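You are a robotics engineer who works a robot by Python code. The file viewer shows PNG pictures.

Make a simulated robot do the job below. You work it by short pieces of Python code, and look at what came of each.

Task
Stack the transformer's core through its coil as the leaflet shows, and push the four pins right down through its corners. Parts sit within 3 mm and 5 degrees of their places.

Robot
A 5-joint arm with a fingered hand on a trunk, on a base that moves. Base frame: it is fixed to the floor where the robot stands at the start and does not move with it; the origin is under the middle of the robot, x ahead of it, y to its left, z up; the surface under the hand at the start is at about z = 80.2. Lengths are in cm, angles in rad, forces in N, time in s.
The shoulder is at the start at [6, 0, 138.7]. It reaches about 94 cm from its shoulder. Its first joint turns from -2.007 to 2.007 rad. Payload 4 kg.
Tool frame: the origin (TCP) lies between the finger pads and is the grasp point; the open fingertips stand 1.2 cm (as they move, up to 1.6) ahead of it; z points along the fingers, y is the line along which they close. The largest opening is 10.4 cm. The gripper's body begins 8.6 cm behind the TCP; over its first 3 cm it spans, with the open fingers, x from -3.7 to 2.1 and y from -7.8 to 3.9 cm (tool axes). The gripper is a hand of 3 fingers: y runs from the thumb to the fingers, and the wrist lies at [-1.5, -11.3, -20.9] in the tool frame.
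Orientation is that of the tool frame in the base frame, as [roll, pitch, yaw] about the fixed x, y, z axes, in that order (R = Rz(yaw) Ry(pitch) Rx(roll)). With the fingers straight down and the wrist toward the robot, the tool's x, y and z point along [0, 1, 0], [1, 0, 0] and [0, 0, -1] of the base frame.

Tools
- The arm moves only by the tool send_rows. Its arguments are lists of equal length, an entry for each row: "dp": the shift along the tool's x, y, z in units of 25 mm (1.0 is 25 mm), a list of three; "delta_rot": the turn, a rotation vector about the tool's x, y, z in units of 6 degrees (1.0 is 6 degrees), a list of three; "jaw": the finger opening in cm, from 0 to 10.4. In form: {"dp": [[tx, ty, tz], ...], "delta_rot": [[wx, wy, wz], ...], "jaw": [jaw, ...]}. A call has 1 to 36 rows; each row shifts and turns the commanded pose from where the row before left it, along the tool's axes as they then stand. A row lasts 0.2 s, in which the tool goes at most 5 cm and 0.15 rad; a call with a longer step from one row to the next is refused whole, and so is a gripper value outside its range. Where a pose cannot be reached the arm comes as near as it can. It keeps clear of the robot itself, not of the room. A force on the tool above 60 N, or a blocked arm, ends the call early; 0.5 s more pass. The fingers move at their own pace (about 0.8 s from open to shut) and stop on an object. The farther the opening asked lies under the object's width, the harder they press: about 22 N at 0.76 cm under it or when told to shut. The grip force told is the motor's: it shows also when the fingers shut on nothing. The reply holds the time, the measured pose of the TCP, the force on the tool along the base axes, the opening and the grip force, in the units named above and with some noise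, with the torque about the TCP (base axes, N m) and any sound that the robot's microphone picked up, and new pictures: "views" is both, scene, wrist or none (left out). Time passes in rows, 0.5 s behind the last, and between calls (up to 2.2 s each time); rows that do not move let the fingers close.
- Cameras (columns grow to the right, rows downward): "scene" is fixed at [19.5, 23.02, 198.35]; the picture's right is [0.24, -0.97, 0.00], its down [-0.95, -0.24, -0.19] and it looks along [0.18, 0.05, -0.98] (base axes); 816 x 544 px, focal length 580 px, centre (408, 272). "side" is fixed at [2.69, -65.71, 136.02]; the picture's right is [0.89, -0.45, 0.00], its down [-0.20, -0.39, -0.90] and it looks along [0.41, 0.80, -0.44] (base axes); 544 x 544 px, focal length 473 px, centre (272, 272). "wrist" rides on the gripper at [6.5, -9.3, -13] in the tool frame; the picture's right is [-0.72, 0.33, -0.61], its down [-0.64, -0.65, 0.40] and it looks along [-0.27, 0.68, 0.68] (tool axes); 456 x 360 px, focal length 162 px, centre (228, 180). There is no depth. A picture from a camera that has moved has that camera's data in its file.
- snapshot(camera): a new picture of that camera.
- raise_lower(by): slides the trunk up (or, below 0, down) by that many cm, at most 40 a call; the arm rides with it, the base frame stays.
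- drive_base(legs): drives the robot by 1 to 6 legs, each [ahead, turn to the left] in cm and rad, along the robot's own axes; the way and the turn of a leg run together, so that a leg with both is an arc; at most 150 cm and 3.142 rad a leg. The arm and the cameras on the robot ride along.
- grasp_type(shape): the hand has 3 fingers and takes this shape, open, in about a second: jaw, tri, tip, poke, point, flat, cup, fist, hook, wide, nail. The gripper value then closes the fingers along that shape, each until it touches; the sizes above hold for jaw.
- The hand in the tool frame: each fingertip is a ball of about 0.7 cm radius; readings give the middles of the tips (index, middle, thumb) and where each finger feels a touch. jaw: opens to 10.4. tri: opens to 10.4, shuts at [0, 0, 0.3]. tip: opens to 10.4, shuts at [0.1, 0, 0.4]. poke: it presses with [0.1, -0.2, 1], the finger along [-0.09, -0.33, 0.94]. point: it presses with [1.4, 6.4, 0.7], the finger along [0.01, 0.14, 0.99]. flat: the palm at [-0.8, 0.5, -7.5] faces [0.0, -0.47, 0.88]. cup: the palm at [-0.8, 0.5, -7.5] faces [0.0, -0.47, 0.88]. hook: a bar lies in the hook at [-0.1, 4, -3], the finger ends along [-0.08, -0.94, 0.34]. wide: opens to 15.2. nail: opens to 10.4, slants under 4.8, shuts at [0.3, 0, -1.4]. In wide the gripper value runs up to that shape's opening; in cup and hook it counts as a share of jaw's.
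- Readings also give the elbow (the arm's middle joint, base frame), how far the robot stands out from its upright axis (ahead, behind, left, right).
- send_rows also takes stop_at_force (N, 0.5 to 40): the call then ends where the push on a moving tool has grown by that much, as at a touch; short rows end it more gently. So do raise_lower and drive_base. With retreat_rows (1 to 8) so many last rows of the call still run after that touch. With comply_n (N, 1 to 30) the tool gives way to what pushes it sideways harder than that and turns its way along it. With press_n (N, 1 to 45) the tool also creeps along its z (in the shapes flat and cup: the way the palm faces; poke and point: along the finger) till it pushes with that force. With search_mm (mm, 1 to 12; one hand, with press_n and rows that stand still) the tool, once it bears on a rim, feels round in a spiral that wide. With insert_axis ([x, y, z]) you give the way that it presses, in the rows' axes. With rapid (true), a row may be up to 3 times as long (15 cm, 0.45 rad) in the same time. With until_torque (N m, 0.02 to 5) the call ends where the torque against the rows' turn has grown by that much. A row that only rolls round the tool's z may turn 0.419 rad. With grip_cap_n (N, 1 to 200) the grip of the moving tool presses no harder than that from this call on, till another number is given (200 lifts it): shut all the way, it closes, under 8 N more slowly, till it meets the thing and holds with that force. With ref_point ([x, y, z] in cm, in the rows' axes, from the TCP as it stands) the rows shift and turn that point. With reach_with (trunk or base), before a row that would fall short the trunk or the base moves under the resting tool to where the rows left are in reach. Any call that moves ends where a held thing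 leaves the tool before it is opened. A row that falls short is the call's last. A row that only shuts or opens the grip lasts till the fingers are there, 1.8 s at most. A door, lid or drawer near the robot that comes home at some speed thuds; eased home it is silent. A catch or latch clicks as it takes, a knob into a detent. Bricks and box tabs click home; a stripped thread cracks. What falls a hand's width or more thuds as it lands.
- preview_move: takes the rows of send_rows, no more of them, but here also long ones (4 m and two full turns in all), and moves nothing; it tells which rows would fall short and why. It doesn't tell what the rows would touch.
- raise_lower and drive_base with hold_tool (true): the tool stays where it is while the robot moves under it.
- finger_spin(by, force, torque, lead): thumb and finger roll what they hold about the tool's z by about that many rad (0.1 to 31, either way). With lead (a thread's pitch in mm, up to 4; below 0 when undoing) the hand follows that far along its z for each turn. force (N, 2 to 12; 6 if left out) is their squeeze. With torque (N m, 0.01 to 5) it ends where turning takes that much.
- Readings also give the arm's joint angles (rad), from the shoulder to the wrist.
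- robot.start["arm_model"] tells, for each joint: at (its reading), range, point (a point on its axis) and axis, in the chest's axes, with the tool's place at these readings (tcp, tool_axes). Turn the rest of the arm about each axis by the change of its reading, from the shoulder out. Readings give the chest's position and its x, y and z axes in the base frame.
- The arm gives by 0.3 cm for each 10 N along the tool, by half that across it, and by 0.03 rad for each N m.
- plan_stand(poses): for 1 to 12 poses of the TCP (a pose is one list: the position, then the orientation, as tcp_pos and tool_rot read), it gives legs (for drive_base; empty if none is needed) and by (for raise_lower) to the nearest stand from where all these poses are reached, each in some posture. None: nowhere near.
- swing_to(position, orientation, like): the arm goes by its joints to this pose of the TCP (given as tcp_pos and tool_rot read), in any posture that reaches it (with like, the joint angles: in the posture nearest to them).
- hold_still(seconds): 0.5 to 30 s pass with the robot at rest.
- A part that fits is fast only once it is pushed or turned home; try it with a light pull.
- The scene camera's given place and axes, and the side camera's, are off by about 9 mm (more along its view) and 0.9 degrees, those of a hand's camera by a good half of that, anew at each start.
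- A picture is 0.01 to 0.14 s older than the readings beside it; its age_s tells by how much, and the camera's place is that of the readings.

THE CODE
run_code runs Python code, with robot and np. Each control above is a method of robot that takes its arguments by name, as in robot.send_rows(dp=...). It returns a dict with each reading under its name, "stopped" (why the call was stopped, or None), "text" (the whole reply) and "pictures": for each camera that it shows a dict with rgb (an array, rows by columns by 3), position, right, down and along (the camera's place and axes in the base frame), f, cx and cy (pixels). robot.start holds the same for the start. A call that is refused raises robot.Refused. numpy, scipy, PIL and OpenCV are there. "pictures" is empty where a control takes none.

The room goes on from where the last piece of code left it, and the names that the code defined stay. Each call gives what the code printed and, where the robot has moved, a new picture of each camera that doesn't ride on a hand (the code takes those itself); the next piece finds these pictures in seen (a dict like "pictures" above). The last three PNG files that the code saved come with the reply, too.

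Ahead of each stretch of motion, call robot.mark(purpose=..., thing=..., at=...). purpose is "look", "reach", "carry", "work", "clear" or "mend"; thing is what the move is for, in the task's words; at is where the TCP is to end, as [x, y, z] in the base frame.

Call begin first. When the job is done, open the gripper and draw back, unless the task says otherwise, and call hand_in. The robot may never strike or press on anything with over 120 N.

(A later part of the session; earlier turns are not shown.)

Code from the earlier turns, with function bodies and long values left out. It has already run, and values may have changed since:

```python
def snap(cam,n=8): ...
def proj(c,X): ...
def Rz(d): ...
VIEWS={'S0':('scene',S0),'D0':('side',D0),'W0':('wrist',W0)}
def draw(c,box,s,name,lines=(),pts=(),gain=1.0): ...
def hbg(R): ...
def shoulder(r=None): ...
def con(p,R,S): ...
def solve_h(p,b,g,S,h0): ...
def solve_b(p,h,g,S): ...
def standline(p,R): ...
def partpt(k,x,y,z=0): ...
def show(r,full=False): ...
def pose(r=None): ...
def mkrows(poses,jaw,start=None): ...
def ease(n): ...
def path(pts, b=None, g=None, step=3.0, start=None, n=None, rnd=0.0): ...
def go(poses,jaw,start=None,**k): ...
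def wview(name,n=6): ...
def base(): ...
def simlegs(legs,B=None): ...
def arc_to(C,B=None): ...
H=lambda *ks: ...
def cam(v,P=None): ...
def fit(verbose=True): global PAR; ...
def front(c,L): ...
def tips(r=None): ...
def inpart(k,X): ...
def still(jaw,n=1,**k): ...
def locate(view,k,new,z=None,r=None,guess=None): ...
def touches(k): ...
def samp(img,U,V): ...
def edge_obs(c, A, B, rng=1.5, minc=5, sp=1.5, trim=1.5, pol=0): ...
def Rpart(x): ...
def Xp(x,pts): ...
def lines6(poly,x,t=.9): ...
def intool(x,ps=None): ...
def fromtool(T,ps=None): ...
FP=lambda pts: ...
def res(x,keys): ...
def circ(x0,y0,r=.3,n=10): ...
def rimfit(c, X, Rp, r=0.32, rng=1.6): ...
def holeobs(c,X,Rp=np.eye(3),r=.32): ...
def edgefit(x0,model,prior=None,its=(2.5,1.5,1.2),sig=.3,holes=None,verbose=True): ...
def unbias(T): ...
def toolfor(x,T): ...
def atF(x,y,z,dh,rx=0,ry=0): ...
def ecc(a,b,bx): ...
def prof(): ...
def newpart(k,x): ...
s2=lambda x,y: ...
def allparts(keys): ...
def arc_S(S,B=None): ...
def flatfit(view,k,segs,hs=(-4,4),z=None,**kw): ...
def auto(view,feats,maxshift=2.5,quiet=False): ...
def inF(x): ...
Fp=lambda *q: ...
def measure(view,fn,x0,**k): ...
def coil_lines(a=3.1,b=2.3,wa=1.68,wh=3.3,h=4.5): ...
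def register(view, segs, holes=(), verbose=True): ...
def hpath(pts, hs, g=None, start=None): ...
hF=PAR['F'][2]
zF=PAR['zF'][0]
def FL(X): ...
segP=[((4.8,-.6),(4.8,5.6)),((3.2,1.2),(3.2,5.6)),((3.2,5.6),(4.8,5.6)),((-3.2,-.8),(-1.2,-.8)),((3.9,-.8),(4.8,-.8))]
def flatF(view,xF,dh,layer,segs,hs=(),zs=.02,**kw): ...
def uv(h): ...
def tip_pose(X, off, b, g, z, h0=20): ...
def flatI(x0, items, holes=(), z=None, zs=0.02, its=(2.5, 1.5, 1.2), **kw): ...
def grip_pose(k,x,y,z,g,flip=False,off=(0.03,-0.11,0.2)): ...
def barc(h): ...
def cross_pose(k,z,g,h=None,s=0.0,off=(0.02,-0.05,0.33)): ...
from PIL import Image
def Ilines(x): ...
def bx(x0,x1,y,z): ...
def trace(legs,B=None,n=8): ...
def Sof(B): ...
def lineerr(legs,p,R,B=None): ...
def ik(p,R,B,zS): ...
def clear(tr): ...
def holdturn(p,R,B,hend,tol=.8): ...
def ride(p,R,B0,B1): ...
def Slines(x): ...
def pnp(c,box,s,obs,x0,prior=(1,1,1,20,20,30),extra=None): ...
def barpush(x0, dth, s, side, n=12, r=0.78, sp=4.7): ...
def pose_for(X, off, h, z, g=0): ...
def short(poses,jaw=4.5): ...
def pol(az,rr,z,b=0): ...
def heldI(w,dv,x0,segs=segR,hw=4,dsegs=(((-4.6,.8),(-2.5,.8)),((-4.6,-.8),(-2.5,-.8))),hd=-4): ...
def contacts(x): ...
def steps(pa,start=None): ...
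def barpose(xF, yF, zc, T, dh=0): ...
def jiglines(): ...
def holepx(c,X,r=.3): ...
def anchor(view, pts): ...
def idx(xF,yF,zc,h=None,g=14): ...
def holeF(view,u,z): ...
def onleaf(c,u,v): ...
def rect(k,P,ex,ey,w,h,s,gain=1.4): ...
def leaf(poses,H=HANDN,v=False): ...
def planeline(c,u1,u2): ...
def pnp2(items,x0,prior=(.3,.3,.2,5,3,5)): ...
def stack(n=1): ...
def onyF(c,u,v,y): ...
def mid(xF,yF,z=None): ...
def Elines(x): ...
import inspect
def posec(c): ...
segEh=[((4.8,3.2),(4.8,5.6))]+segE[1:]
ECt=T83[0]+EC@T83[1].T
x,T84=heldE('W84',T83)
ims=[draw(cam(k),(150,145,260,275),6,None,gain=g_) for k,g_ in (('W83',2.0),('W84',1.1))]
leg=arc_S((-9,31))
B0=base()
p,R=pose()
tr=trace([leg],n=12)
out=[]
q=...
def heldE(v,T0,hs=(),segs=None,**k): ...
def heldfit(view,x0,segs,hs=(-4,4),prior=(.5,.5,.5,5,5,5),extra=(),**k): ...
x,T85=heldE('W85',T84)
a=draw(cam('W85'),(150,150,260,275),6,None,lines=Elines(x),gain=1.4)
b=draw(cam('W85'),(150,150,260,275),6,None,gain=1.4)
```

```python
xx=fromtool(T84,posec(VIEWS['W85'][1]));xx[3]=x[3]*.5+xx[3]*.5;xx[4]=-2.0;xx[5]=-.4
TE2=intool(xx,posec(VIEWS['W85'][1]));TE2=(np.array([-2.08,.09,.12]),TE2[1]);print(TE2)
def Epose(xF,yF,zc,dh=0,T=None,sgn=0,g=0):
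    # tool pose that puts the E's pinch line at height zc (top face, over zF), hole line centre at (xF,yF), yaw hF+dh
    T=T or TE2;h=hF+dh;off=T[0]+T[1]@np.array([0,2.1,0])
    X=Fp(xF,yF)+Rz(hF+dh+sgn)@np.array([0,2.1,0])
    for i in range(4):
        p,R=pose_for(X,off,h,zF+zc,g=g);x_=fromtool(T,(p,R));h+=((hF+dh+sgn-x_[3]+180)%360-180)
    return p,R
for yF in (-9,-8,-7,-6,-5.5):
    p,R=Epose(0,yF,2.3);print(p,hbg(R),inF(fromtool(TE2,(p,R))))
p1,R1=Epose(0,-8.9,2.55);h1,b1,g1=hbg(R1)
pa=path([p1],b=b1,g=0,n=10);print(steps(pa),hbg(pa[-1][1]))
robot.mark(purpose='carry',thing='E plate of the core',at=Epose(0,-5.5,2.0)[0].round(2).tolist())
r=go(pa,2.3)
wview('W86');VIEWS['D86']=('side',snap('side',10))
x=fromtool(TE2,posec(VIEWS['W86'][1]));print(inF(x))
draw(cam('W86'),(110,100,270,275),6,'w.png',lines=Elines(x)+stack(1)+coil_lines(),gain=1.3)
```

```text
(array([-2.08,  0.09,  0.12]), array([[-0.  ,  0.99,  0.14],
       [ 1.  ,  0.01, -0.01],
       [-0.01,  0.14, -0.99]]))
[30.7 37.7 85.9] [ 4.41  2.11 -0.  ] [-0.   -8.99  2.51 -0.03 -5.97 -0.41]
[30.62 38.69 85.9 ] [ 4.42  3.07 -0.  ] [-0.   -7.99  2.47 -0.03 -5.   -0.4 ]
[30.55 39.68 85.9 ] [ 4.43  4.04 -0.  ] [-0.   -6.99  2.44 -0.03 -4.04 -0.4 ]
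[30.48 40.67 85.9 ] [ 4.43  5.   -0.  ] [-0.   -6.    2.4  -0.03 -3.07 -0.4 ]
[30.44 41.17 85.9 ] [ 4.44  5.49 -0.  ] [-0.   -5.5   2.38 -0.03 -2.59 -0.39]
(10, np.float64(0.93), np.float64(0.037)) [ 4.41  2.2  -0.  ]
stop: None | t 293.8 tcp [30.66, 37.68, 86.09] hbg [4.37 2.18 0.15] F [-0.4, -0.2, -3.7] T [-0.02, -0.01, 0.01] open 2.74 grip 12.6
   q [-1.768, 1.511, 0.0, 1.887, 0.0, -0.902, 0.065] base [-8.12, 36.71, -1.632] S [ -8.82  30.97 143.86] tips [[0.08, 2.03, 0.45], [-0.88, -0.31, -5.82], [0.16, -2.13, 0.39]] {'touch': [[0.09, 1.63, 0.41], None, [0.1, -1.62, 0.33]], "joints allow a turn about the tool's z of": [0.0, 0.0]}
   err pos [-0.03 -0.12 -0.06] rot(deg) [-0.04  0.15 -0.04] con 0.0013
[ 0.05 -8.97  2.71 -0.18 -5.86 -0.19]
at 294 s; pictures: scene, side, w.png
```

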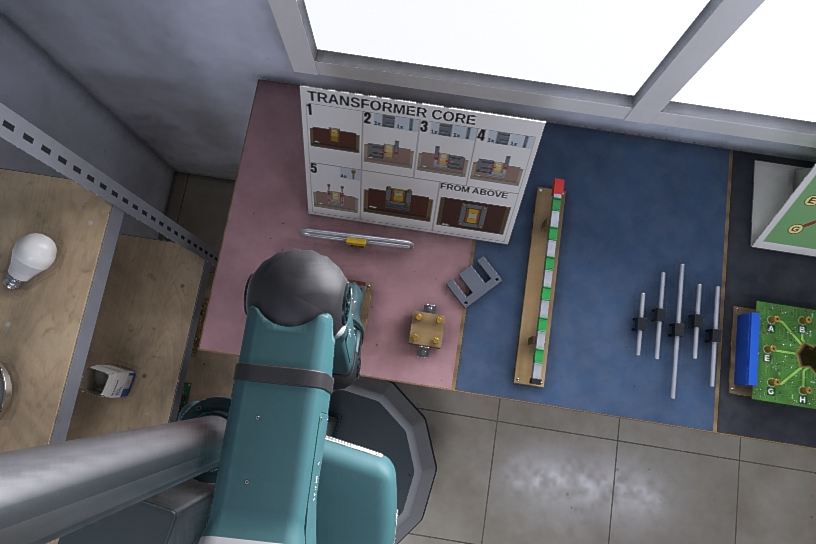

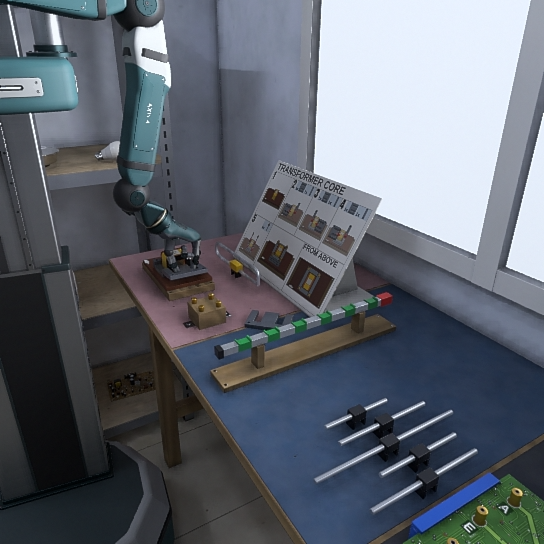

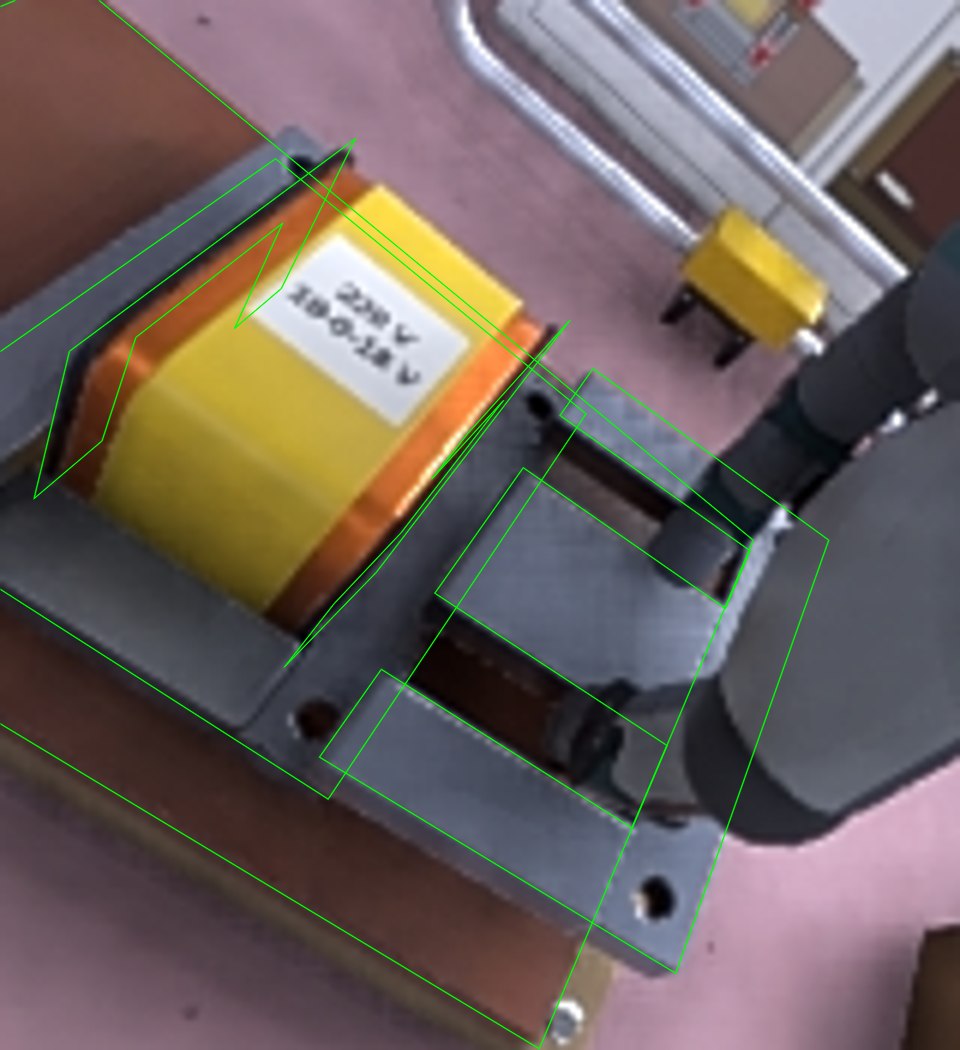

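```python
print(holeF('W86',(162.5,219.7),1),holeF('W86',(200,167.5),1))
x6,T86=heldE('W86',TE2)
a=draw(cam('D86'),(140,240,220,300),12,None,lines=Elines(x)+stack(1),gain=1.3)
b=draw(cam('D86'),(140,240,220,300),12,None,gain=1.5)
Image.fromarray(np.vstack([a,b])).save('d.png')
c=cam('D86')
for s_ in (-4,4):
    X=Xp(x,(s_,0,0))[0];print(proj(c,X),holeobs(c,X))
```

```text
[-3.88 -3.16  0.99] [ 4.03 -3.25  0.99]
fit [31.148, 35.517, 85.616, 4.385, -5.012, -0.393] +- [0.03 0.01 0.04 0.19 0.81 0.48]
 seg res [0.39, 0.0, -0.06, -0.02, 0.15, 0.06, 0.13, -0.23, -0.45] 
W86 T [-2.25  0.23  0.4 ] pinch [-0.32  2.22  0.35] inF [ 0.19 -9.13  2.42  0.19 -5.01 -0.39]
[[173.07 275.4 ]] [173.45 271.99]
[[204.15 268.3 ]] [203.65 268.2 ]
at 294 s; pictures: d.png
```

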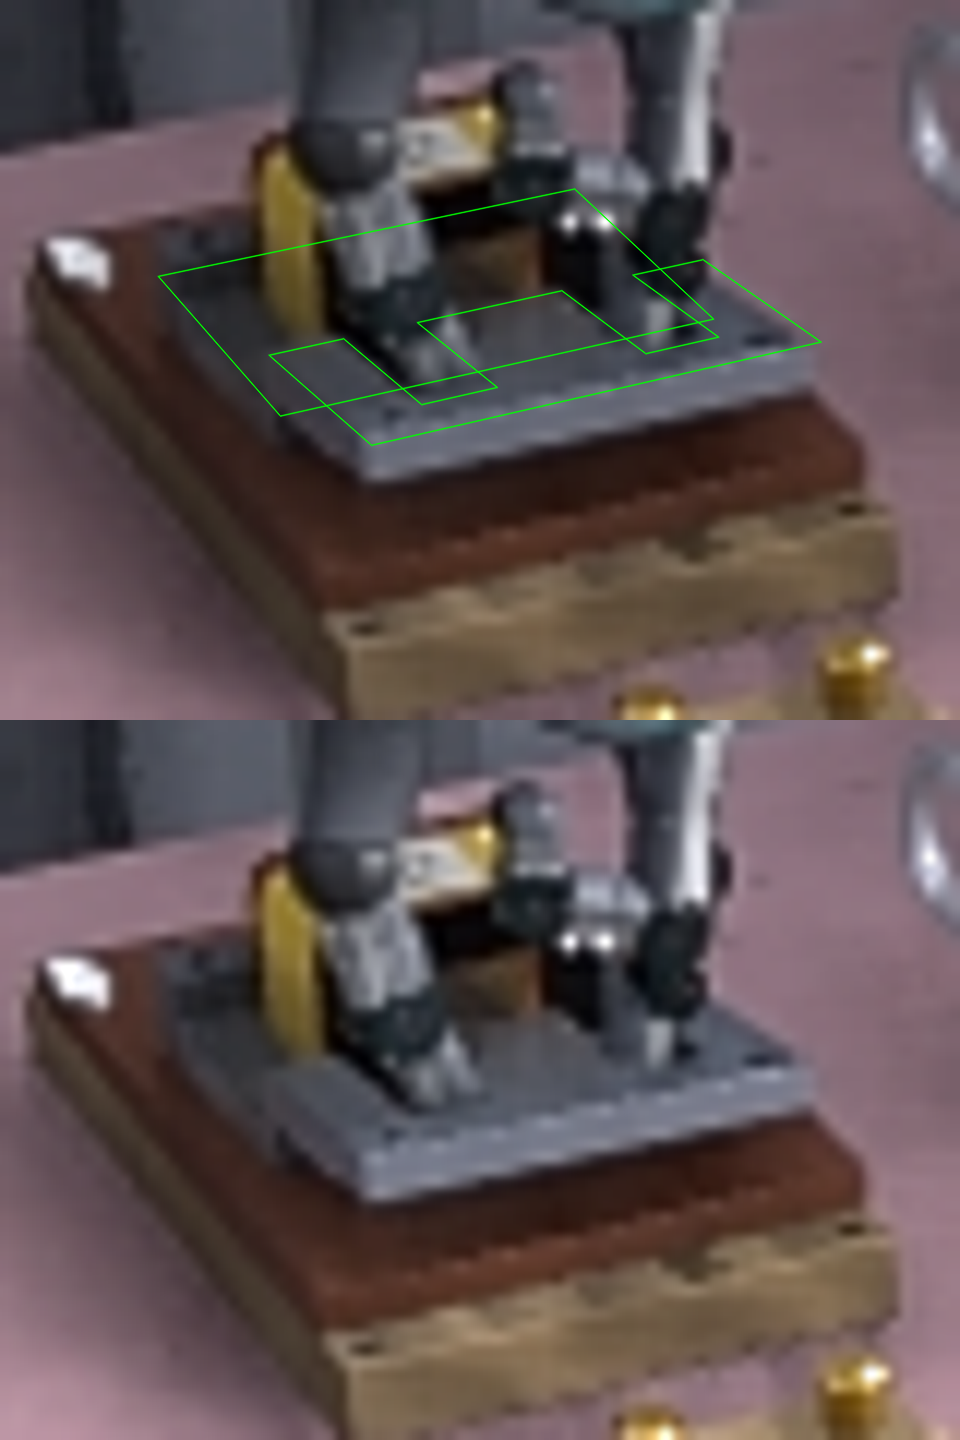

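```python
ys=np.array([-8.55,-8.2,-7.9,-7.6,-7.25,-6.85,-6.45,-6.05,-5.75,-5.55])
pa=[Epose(0.04,y_,np.interp(y_,[-9,-8,-7,-6,-5.5],[2.55,2.47,2.37,2.27,2.2])) for y_ in ys]
print(steps(pa))
r=go(pa,2.3,stop_at_force=4)
wview('W87');VIEWS['D87']=('side',snap('side',10))
x=fromtool(TE2,posec(VIEWS['W87'][1]));print(inF(x))
draw(cam('W87'),(110,100,290,285),5.5,'w.png',lines=Elines(x)+stack(1),gain=1.3)
draw(cam('D87'),(140,230,220,300),12,'d.png',gain=1.4)
```

```text
(10, np.float64(0.47), np.float64(0.007))
stop: None | t 296.1 tcp [30.46, 41.19, 85.96] hbg [4.48 5.61 0.03] F [0.0, -0.6, -3.6] T [0.0, -0.01, 0.01] open 2.74 grip 13.0
   q [-1.847, 1.524, 0.0, 1.868, 0.0, -0.902, 0.161] base [-8.12, 36.71, -1.632] S [ -8.81  30.97 143.86] tips [[0.08, 2.03, 0.45], [-0.88, -0.31, -5.82], [0.16, -2.13, 0.39]] {'touch': [[0.14, 1.53, 0.4], None, [0.07, -1.61, 0.31]], "joints allow a turn about the tool's z of": [0.0, 0.0]}
   err pos [-0.02  0.07  0.15] rot(deg) [0.17 0.05 0.05] con 0.0029
[ 0.1  -5.4   2.25  0.02 -2.6  -0.43]
at 296 s; pictures: scene, side, w.png, d.png
```

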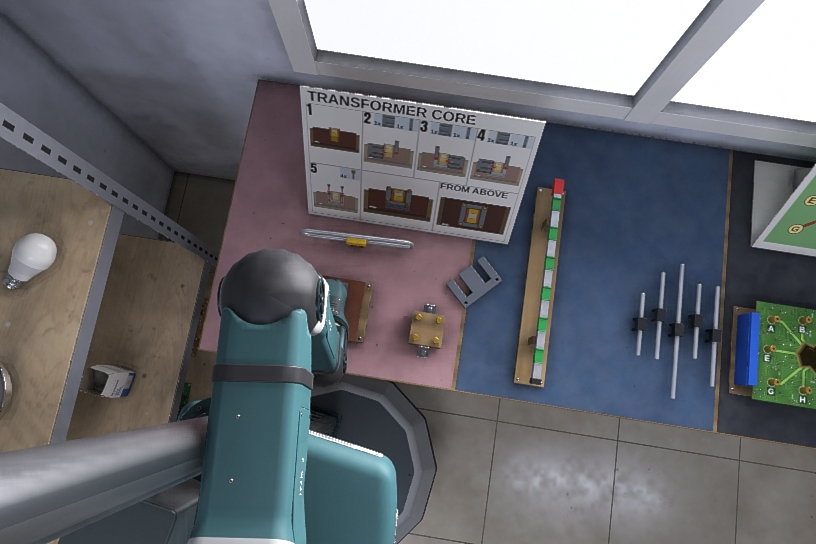

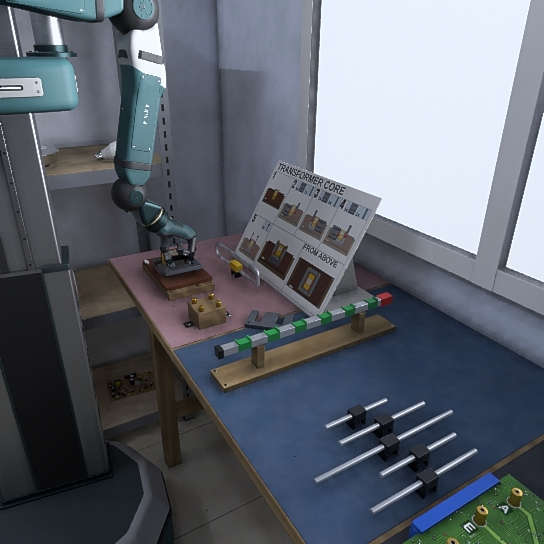

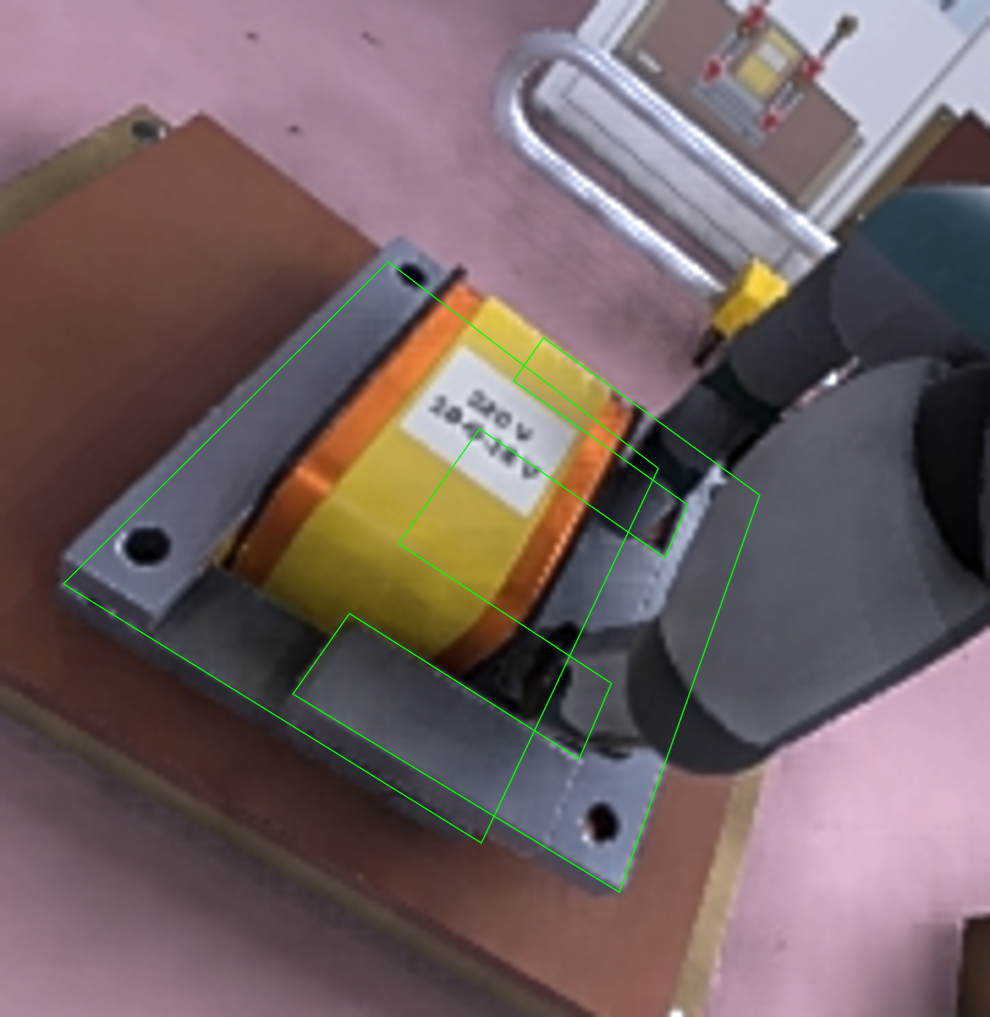

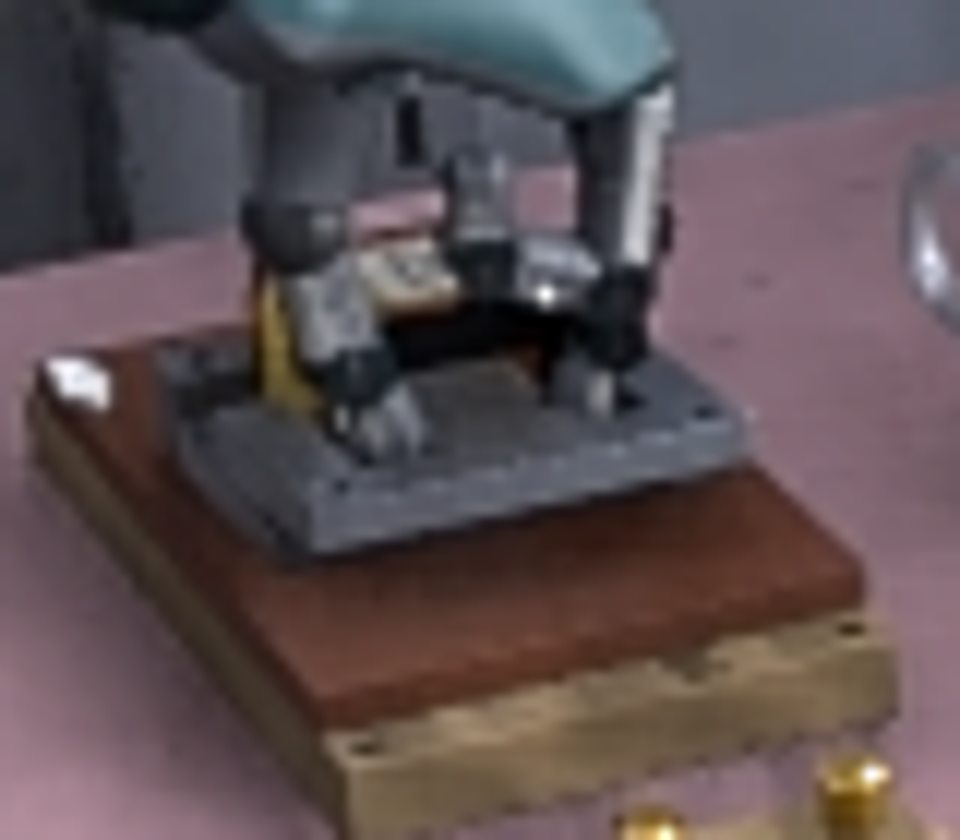

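```python
p0,R0=pose()
r=go([(p0+[0,0,-.15],R0),(p0+[0,0,-.28],R0)],2.3,stop_at_force=4.5)
```

```text
stop: None | t 297.0 tcp [30.55, 41.07, 85.49] hbg [ 4.53  5.61 -0.03] F [0.0, -0.3, -3.0] T [0.01, 0.0, -0.02] open 2.74 grip 13.0
   q [-1.847, 1.532, 0.0, 1.859, 0.0, -0.902, 0.161] base [-8.12, 36.71, -1.632] S [ -8.83  30.96 143.86] tips [[0.08, 2.03, 0.45], [-0.88, -0.31, -5.82], [0.16, -2.13, 0.39]] {'touch': [[0.04, 1.61, 0.48], None, [0.13, -1.7, 0.3]], "joints allow a turn about the tool's z of": [0.0, 0.0]}
   err pos [ 0.09 -0.12 -0.19] rot(deg) [ 0.01 -0.07  0.05] con 0.0062
at 297 s; pictures: scene, side
```

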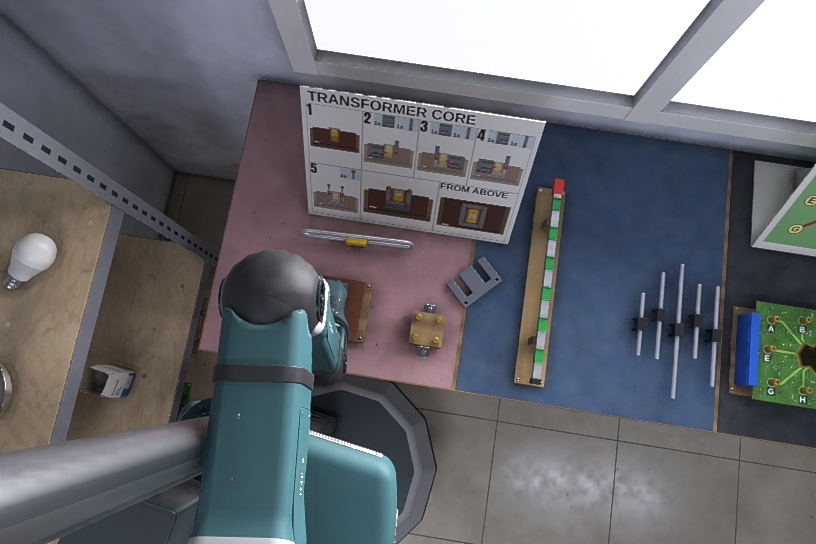

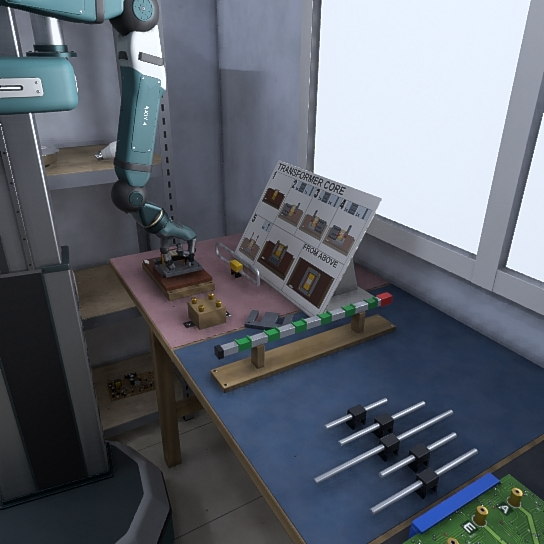

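```python
MIDP=np.array([0.08,0,0.37])
def pushp(xF,yF,z,h=None,g=0): return pose_for(Fp(xF,yF),MIDP,hF if h is None else h,zF+z,g=g)
p0,R0=pose();p0=np.array([30.49,41.13,85.57]);st=(p0,R0)
cur=FL(p0+R0@MIDP)[0];print(cur)
robot.mark(purpose='work',thing='E plate of the core',at=pushp(0,-4.7,1.55)[0].round(2).tolist())
pa=[(p0+[0,0,-.2],R0)]*3+[pushp(cur[0],y_,z_,h=hbg(R0)[0]) for y_,z_ in [(cur[1],2.3),(cur[1]-.05,3.0),(cur[1]-.6,3.45),(-5.2,3.55),(-6.5,3.45),(-7.3,3.0),(-7.5,2.3),(-7.45,1.6)]]
jw=[2.3,3.35,3.35,3.35,3.35,3.35,5,6.6,6.6,6.6,6.6]
print(steps(pa,st))
r=go(pa,jw,start=st)
wview('W88');VIEWS['D88']=('side',snap('side',10))
print(FL(tips()))
draw(cam('W88'),(70,70,270,285),5,'w.png',lines=Elines(atF(0,-5.45,2,0))+stack(1),pts=list(tips()),gain=1.3)
draw(cam('D88'),(140,230,220,300),12,'d.png',gain=1.4)
```

```text
[-0.05 -3.37  2.01]
(11, np.float64(1.3), np.float64(0.022))
stop: None | t 300.1 tcp [30.88, 37.06, 85.14] hbg [ 4.76  1.38 -0.15] F [-0.4, -0.4, -0.9] T [0.01, 0.01, -0.02] open 6.47 grip 0.0
   q [-1.756, 1.539, 0.0, 1.855, 0.0, -0.904, 0.042] base [-8.12, 36.71, -1.632] S [ -8.84  30.96 143.87] tips [[0.01, 3.95, 0.4], [-0.97, -0.45, -4.65], [0.13, -4.25, 0.24]] {"joints allow a turn about the tool's z of": [0.0, 0.0]}
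   err pos [ 0.09 -0.02 -0.02] rot(deg) [-0.04 -0.15  0.23] con 0.0028
[[ 3.99 -7.51  1.55]
 [-0.41 -8.66  6.56]
 [-4.21 -7.48  1.69]]
at 300 s; pictures: scene, side, w.png, d.png
```

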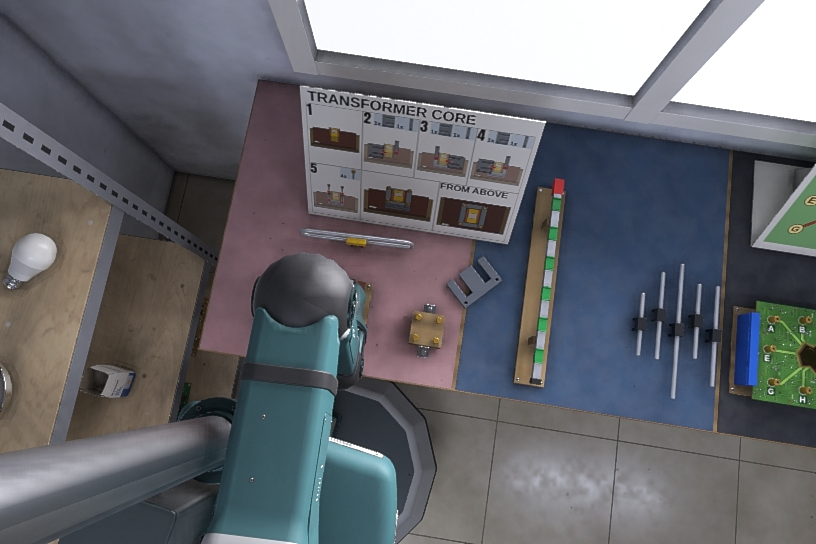

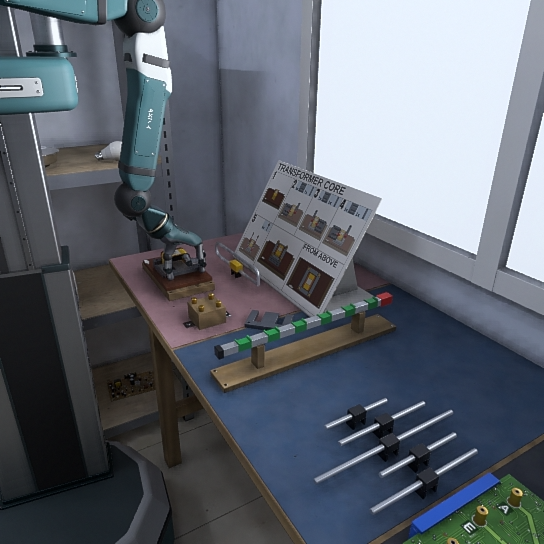

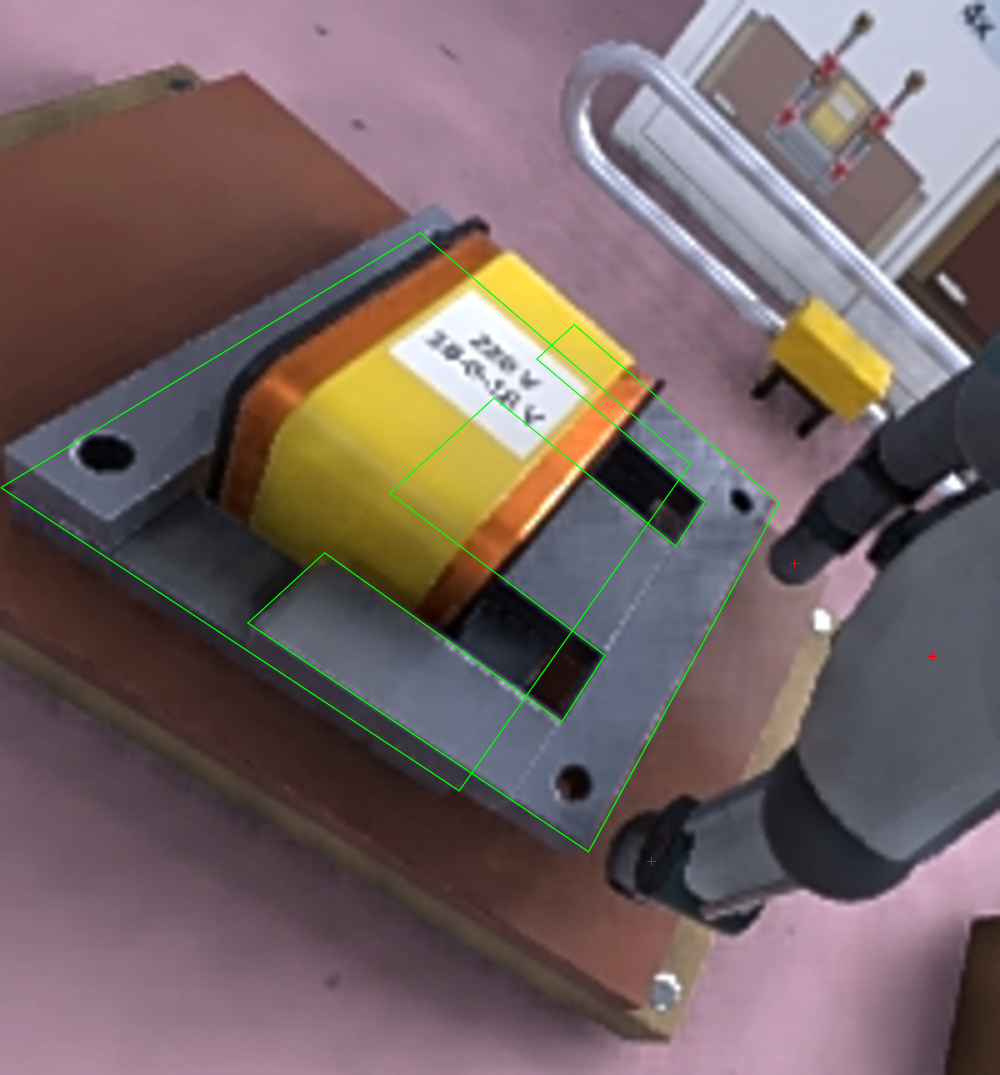

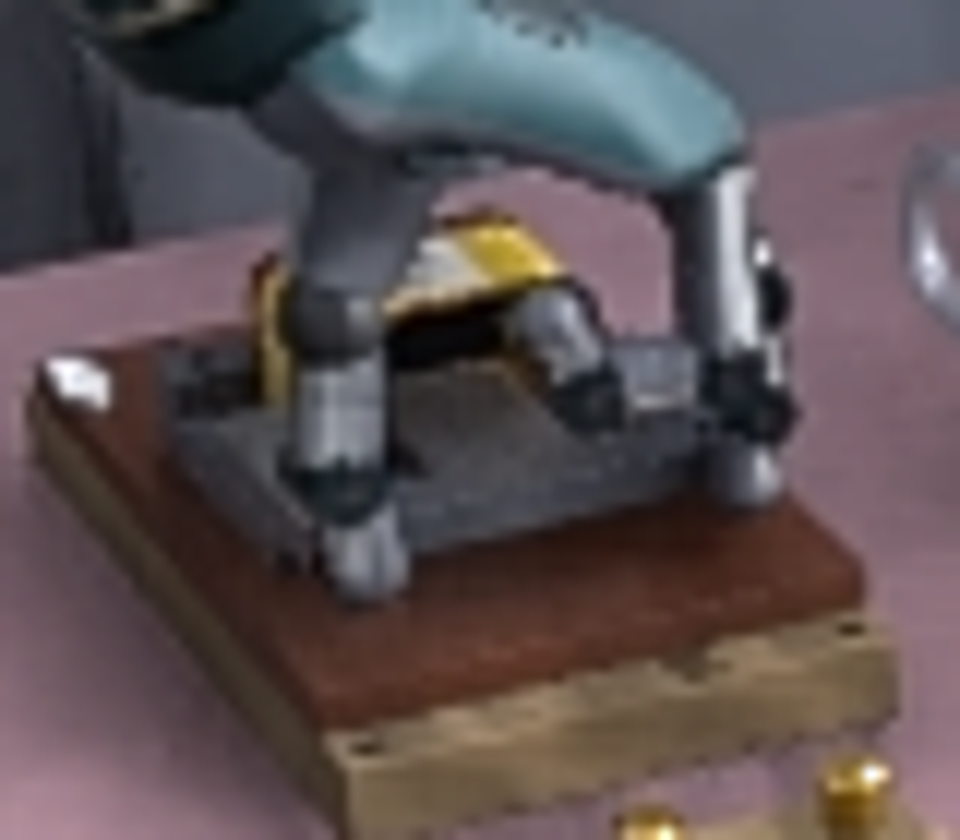

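```python
pa=[pushp(0.05,y_,1.55,h=hF+.2) for y_ in (-7.1,-6.7,-6.25,-5.8,-5.4,-5.1,-4.92)]
r=go(pa,6.6,stop_at_force=7)
wview('W89')
print(FL(tips()))
c=cam('W89')
draw(c,(90,90,290,290),5,'w.png',lines=Elines(atF(0,-3.4,2,0))+stack(1),pts=list(tips()),gain=1.3)
```

```text
stop: None | t 302.0 tcp [30.72, 39.69, 85.08] hbg [ 4.36  4.07 -0.03] F [-0.3, -1.1, 0.7] T [0.02, 0.03, 0.01] open 7.3 grip 12.9
   q [-1.812, 1.545, 0.0, 1.848, 0.0, -0.902, 0.119] base [-8.12, 36.71, -1.632] S [ -8.84  30.95 143.86] tips [[-0.04, 3.97, 0.49], [-0.97, -0.45, -4.65], [0.0, -4.1, 0.39]] {'touch': [[0.74, 4.1, 0.17], None, [0.69, -4.15, 0.23]], "joints allow a turn about the tool's z of": [0.0, 0.0]}
   err pos [ 0.01  0.09 -0.02] rot(deg) [ 0.09 -0.03 -0.  ] con -0.0004
[[ 4.04 -4.93  1.39]
 [-0.38 -6.23  6.45]
 [-4.03 -4.92  1.49]]
at 302 s; pictures: scene, side, w.png
```

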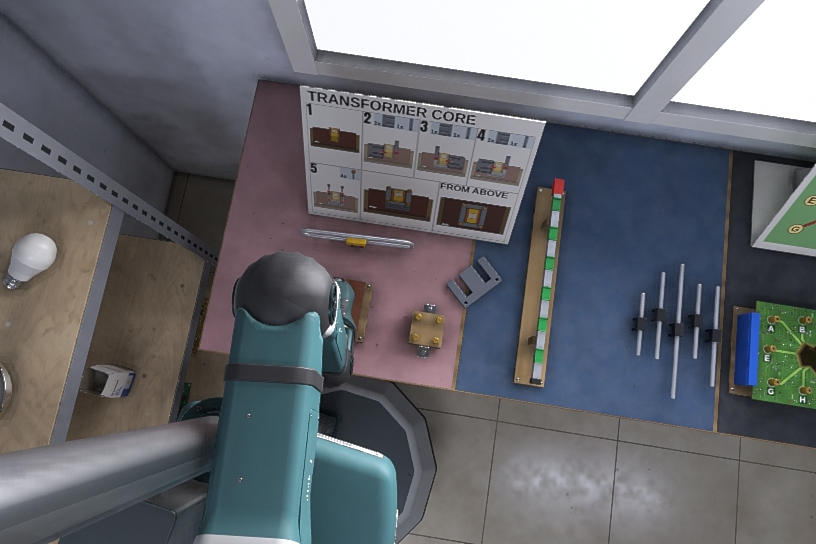

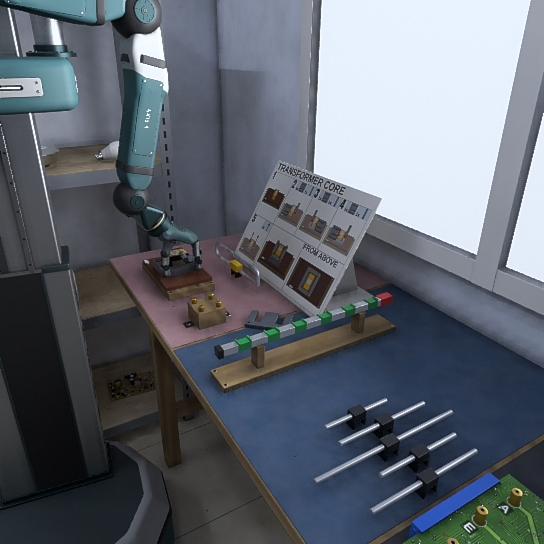

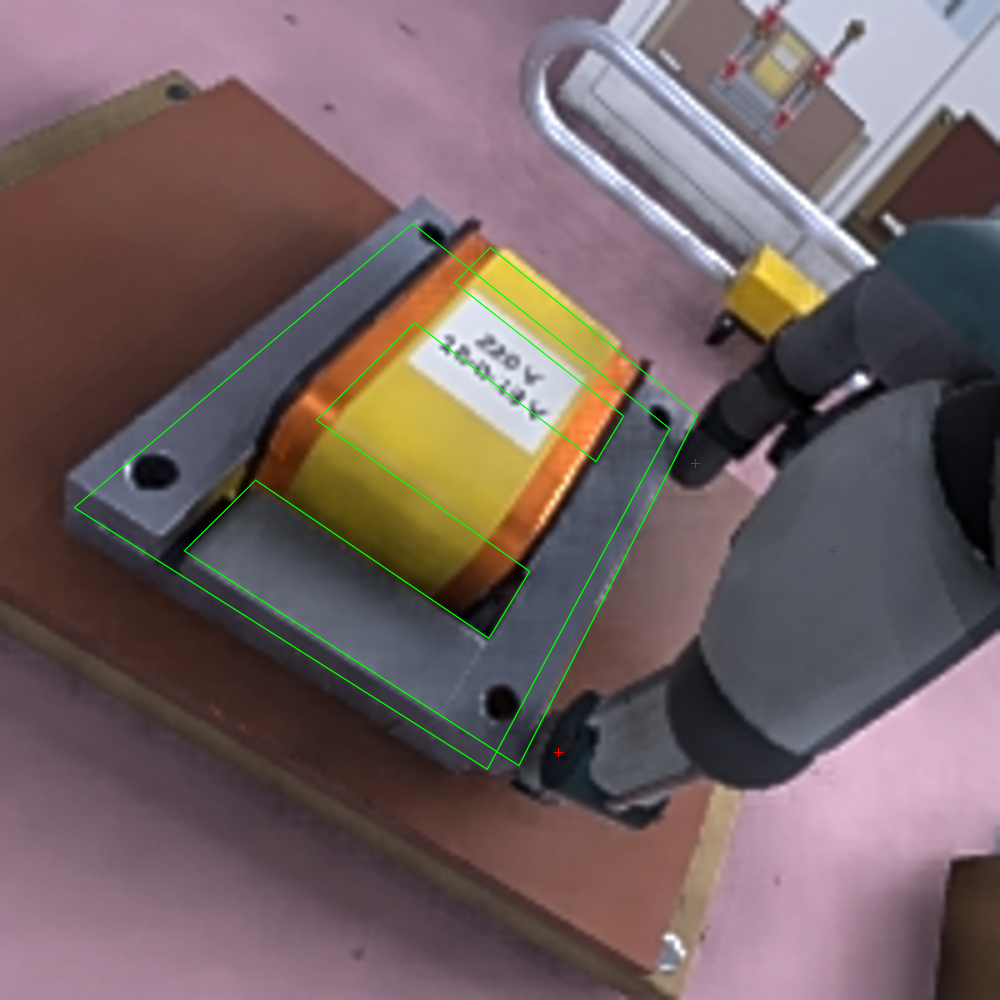

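```python
def P5(u,v,b=(90,90),s=5): return (b[0]+u/s,b[1]+v/s)
for q in [(153,471),(432,233),(502,702),(657,417)]: print(holeF('W89',P5(*q),2))
print('W88',holeF('W88',P5(105,453,(70,70)),2),holeF('W88',P5(573,783,(70,70)),2),holeF('W88',P5(741,500,(70,70)),2))
print('W87',holeF('W87',P5(146,546,(110,100),5.5),2),holeF('W87',P5(411,275,(110,100),5.5),2))
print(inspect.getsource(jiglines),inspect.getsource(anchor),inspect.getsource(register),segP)
draw(cam('W89'),(0,60,300,360),4,'w.png',lines=jiglines(),gain=1.3)
```

```text
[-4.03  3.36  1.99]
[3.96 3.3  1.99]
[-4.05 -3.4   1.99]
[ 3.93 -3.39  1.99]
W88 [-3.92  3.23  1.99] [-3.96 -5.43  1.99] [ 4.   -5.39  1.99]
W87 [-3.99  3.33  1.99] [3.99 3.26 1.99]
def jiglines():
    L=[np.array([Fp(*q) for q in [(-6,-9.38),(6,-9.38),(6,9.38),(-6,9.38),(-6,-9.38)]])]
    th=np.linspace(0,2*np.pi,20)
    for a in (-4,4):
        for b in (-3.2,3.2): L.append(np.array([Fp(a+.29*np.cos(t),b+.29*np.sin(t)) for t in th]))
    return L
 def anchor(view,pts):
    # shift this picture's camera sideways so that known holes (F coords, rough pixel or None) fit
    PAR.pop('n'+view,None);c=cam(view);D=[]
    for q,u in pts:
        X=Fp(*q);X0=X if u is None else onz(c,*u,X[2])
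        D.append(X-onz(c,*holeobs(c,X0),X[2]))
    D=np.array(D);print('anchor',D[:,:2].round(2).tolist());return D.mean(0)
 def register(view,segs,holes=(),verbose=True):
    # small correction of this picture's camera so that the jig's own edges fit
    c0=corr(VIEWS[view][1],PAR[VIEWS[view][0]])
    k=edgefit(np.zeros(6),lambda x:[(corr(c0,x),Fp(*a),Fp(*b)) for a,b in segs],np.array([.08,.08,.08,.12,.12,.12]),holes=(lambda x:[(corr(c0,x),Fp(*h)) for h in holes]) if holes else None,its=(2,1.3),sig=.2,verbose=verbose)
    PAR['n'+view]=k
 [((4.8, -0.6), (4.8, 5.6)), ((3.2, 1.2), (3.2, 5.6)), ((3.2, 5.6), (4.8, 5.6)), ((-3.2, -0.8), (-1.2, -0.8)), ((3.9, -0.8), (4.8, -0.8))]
at 302 s; pictures: w.png
```

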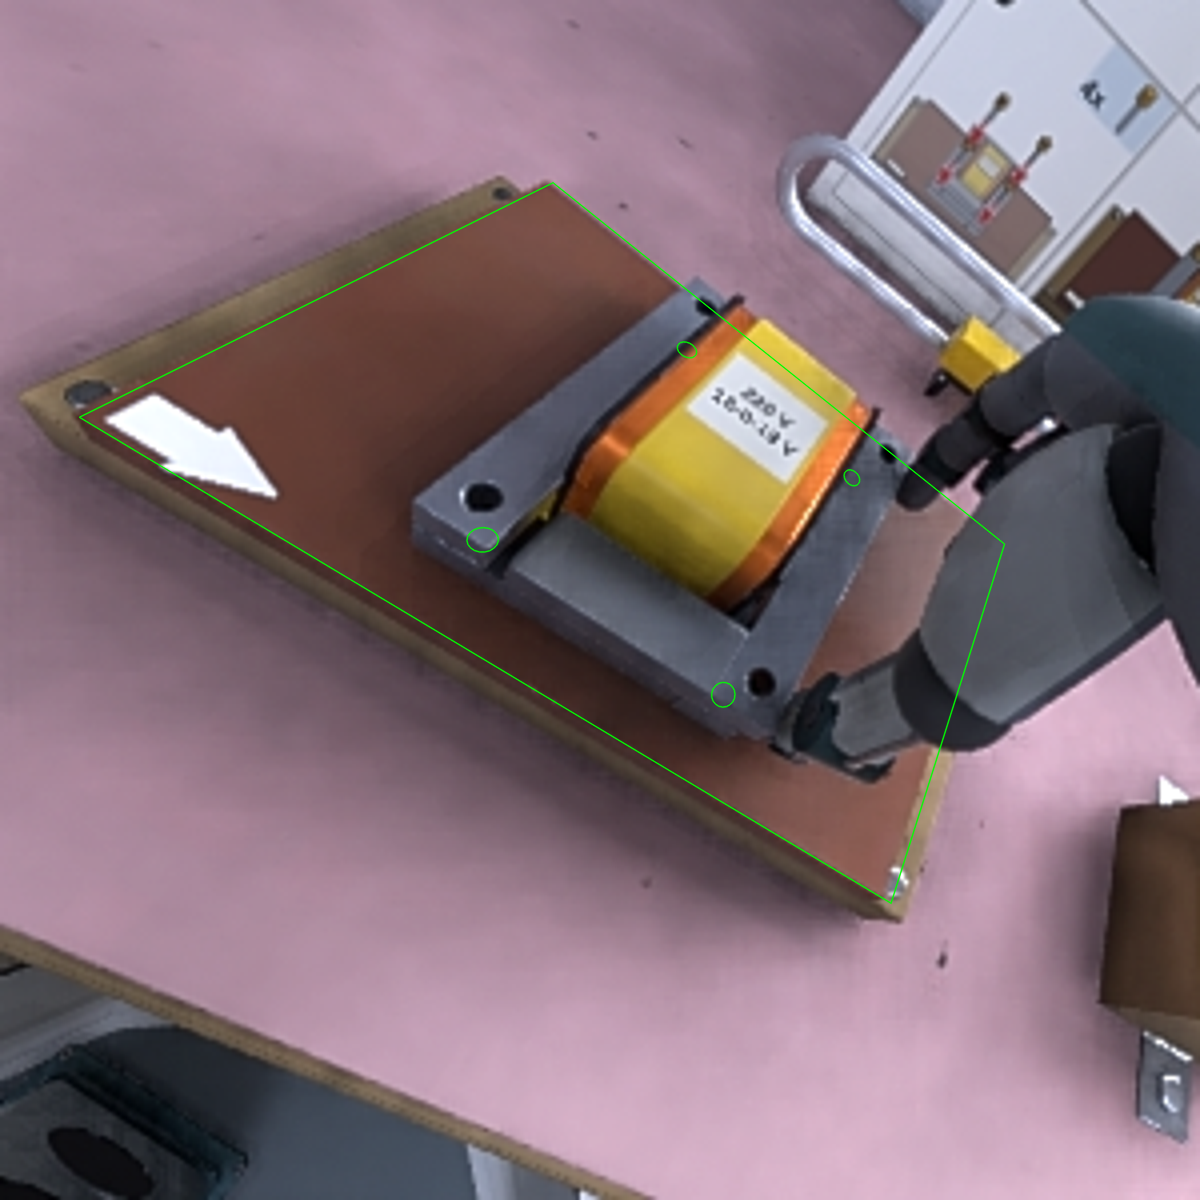

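```python
JL=((-5,9.38),(5.5,9.38));JF=((6,9),(6,4.5));JN1=((-6,6),(-6,-2));JN2=((-6,-3),(-6,-9));JR=((-5,-9.38),(-2.5,-9.38))
for v,sg in (('W89',[JL,JF,JN1,JN2,JR]),('W88',[JL,JF,JN1,JN2]),('W87',[JL,JF,JN1,JN2])):
    register(v,sg)
for q in [(153,471),(432,233),(502,702),(657,417)]: print(holeF('W89',P5(*q),2))
print('W88',holeF('W88',P5(105,453,(70,70)),2),holeF('W88',P5(573,783,(70,70)),2),holeF('W88',P5(741,500,(70,70)),2))
print('W87',holeF('W87',P5(146,546,(110,100),5.5),2),holeF('W87',P5(411,275,(110,100),5.5),2))
a=draw(cam('W89'),(95,160,215,260),9,None,gain=1.8)
Image.fromarray(a).save('w.png')
```

```text
fit [0.17, 0.074, -0.036, -0.023, 0.045, 0.042] +- [0.05 0.04 0.02 0.09 0.14 0.07]
 seg res [0.1, -0.03, 0.03, -0.04, 0.02] 
fit [-0.009, -0.11, 0.249, 0.01, -0.392, -0.056] +- [0.07 0.05 0.05 0.1  0.22 0.11]
 seg res [0.02, 0.02, 0.01, -0.03] 
fit [0.113, 0.041, -0.056, -0.085, 0.059, 0.124] +- [0.07 0.07 0.04 0.18 0.17 0.13]
 seg res [-0.01, -0.02, 0.05, -0.02] 
[-4.    3.21  1.99]
[4.04 3.14 1.99]
[-4.03 -3.6   1.99]
[ 4.01 -3.6   1.99]
W88 [-3.81  3.26  1.99] [-3.85 -5.3   1.99] [ 3.99 -5.23  1.99]
W87 [-3.99  3.23  1.99] [4.04 3.13 1.99]
at 302 s; pictures: w.png
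```

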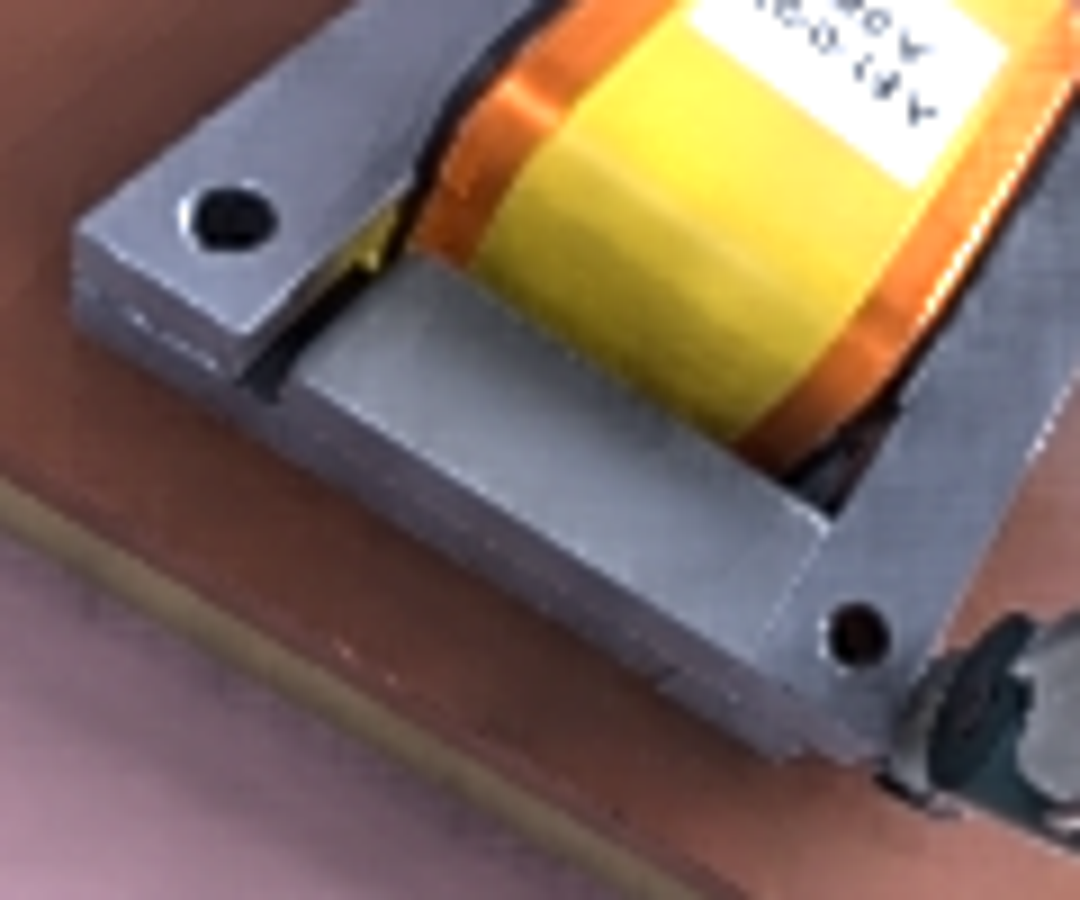

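```python
st=pushp(0.05,-4.92,1.55,h=hF+.2)
pa=[pushp(0.06,y_,1.55,h=hF+.2) for y_ in (-4.75,-4.6,-4.52)]
r=go(pa,6.6,start=st,stop_at_force=7)
wview('W90');register('W90',[JL,JF,JN1,JN2,JR])
c=cam('W90')
for q in [(-4,3.2),(4,3.2),(-4,-3.2),(4,-3.2)]: print(holeF('W90',proj(c,Fp(*q,2))[0],2))
draw(c,(95,110,255,260),7,'w.png',gain=1.6)
```

```text
stop: None | t 303.1 tcp [30.63, 40.09, 85.12] hbg [4.31 4.64 0.03] F [-0.2, -0.2, 0.6] T [-0.01, 0.02, 0.0] open 5.67 grip 1.7
   q [-1.82, 1.545, 0.0, 1.847, 0.0, -0.901, 0.131] base [-8.12, 36.71, -1.632] S [ -8.84  30.95 143.86] tips [[0.05, 3.6, 0.39], [-0.9, -0.38, -5.42], [-0.14, -3.73, 0.32]] {'touch': [[0.69, 3.69, 0.19], None, [0.74, -3.64, 0.35]], "joints allow a turn about the tool's z of": [0.0, 0.0]}
   err pos [-0.06  0.09  0.02] rot(deg) [ 0.26  0.05 -0.06] con 0.0027
fit [-0.004, -0.041, -0.091, -0.123, -0.015, 0.053] +- [0.04 0.04 0.02 0.11 0.1  0.06]
 seg res [-0.03, 0.02, 0.01, 0.0, 0.01] 
[-3.98  3.22  1.99]
[4.05 3.21 1.99]
[-4.03 -3.19  1.99]
[ 4.01 -3.2   1.99]
at 303 s; pictures: scene, side, w.png
```

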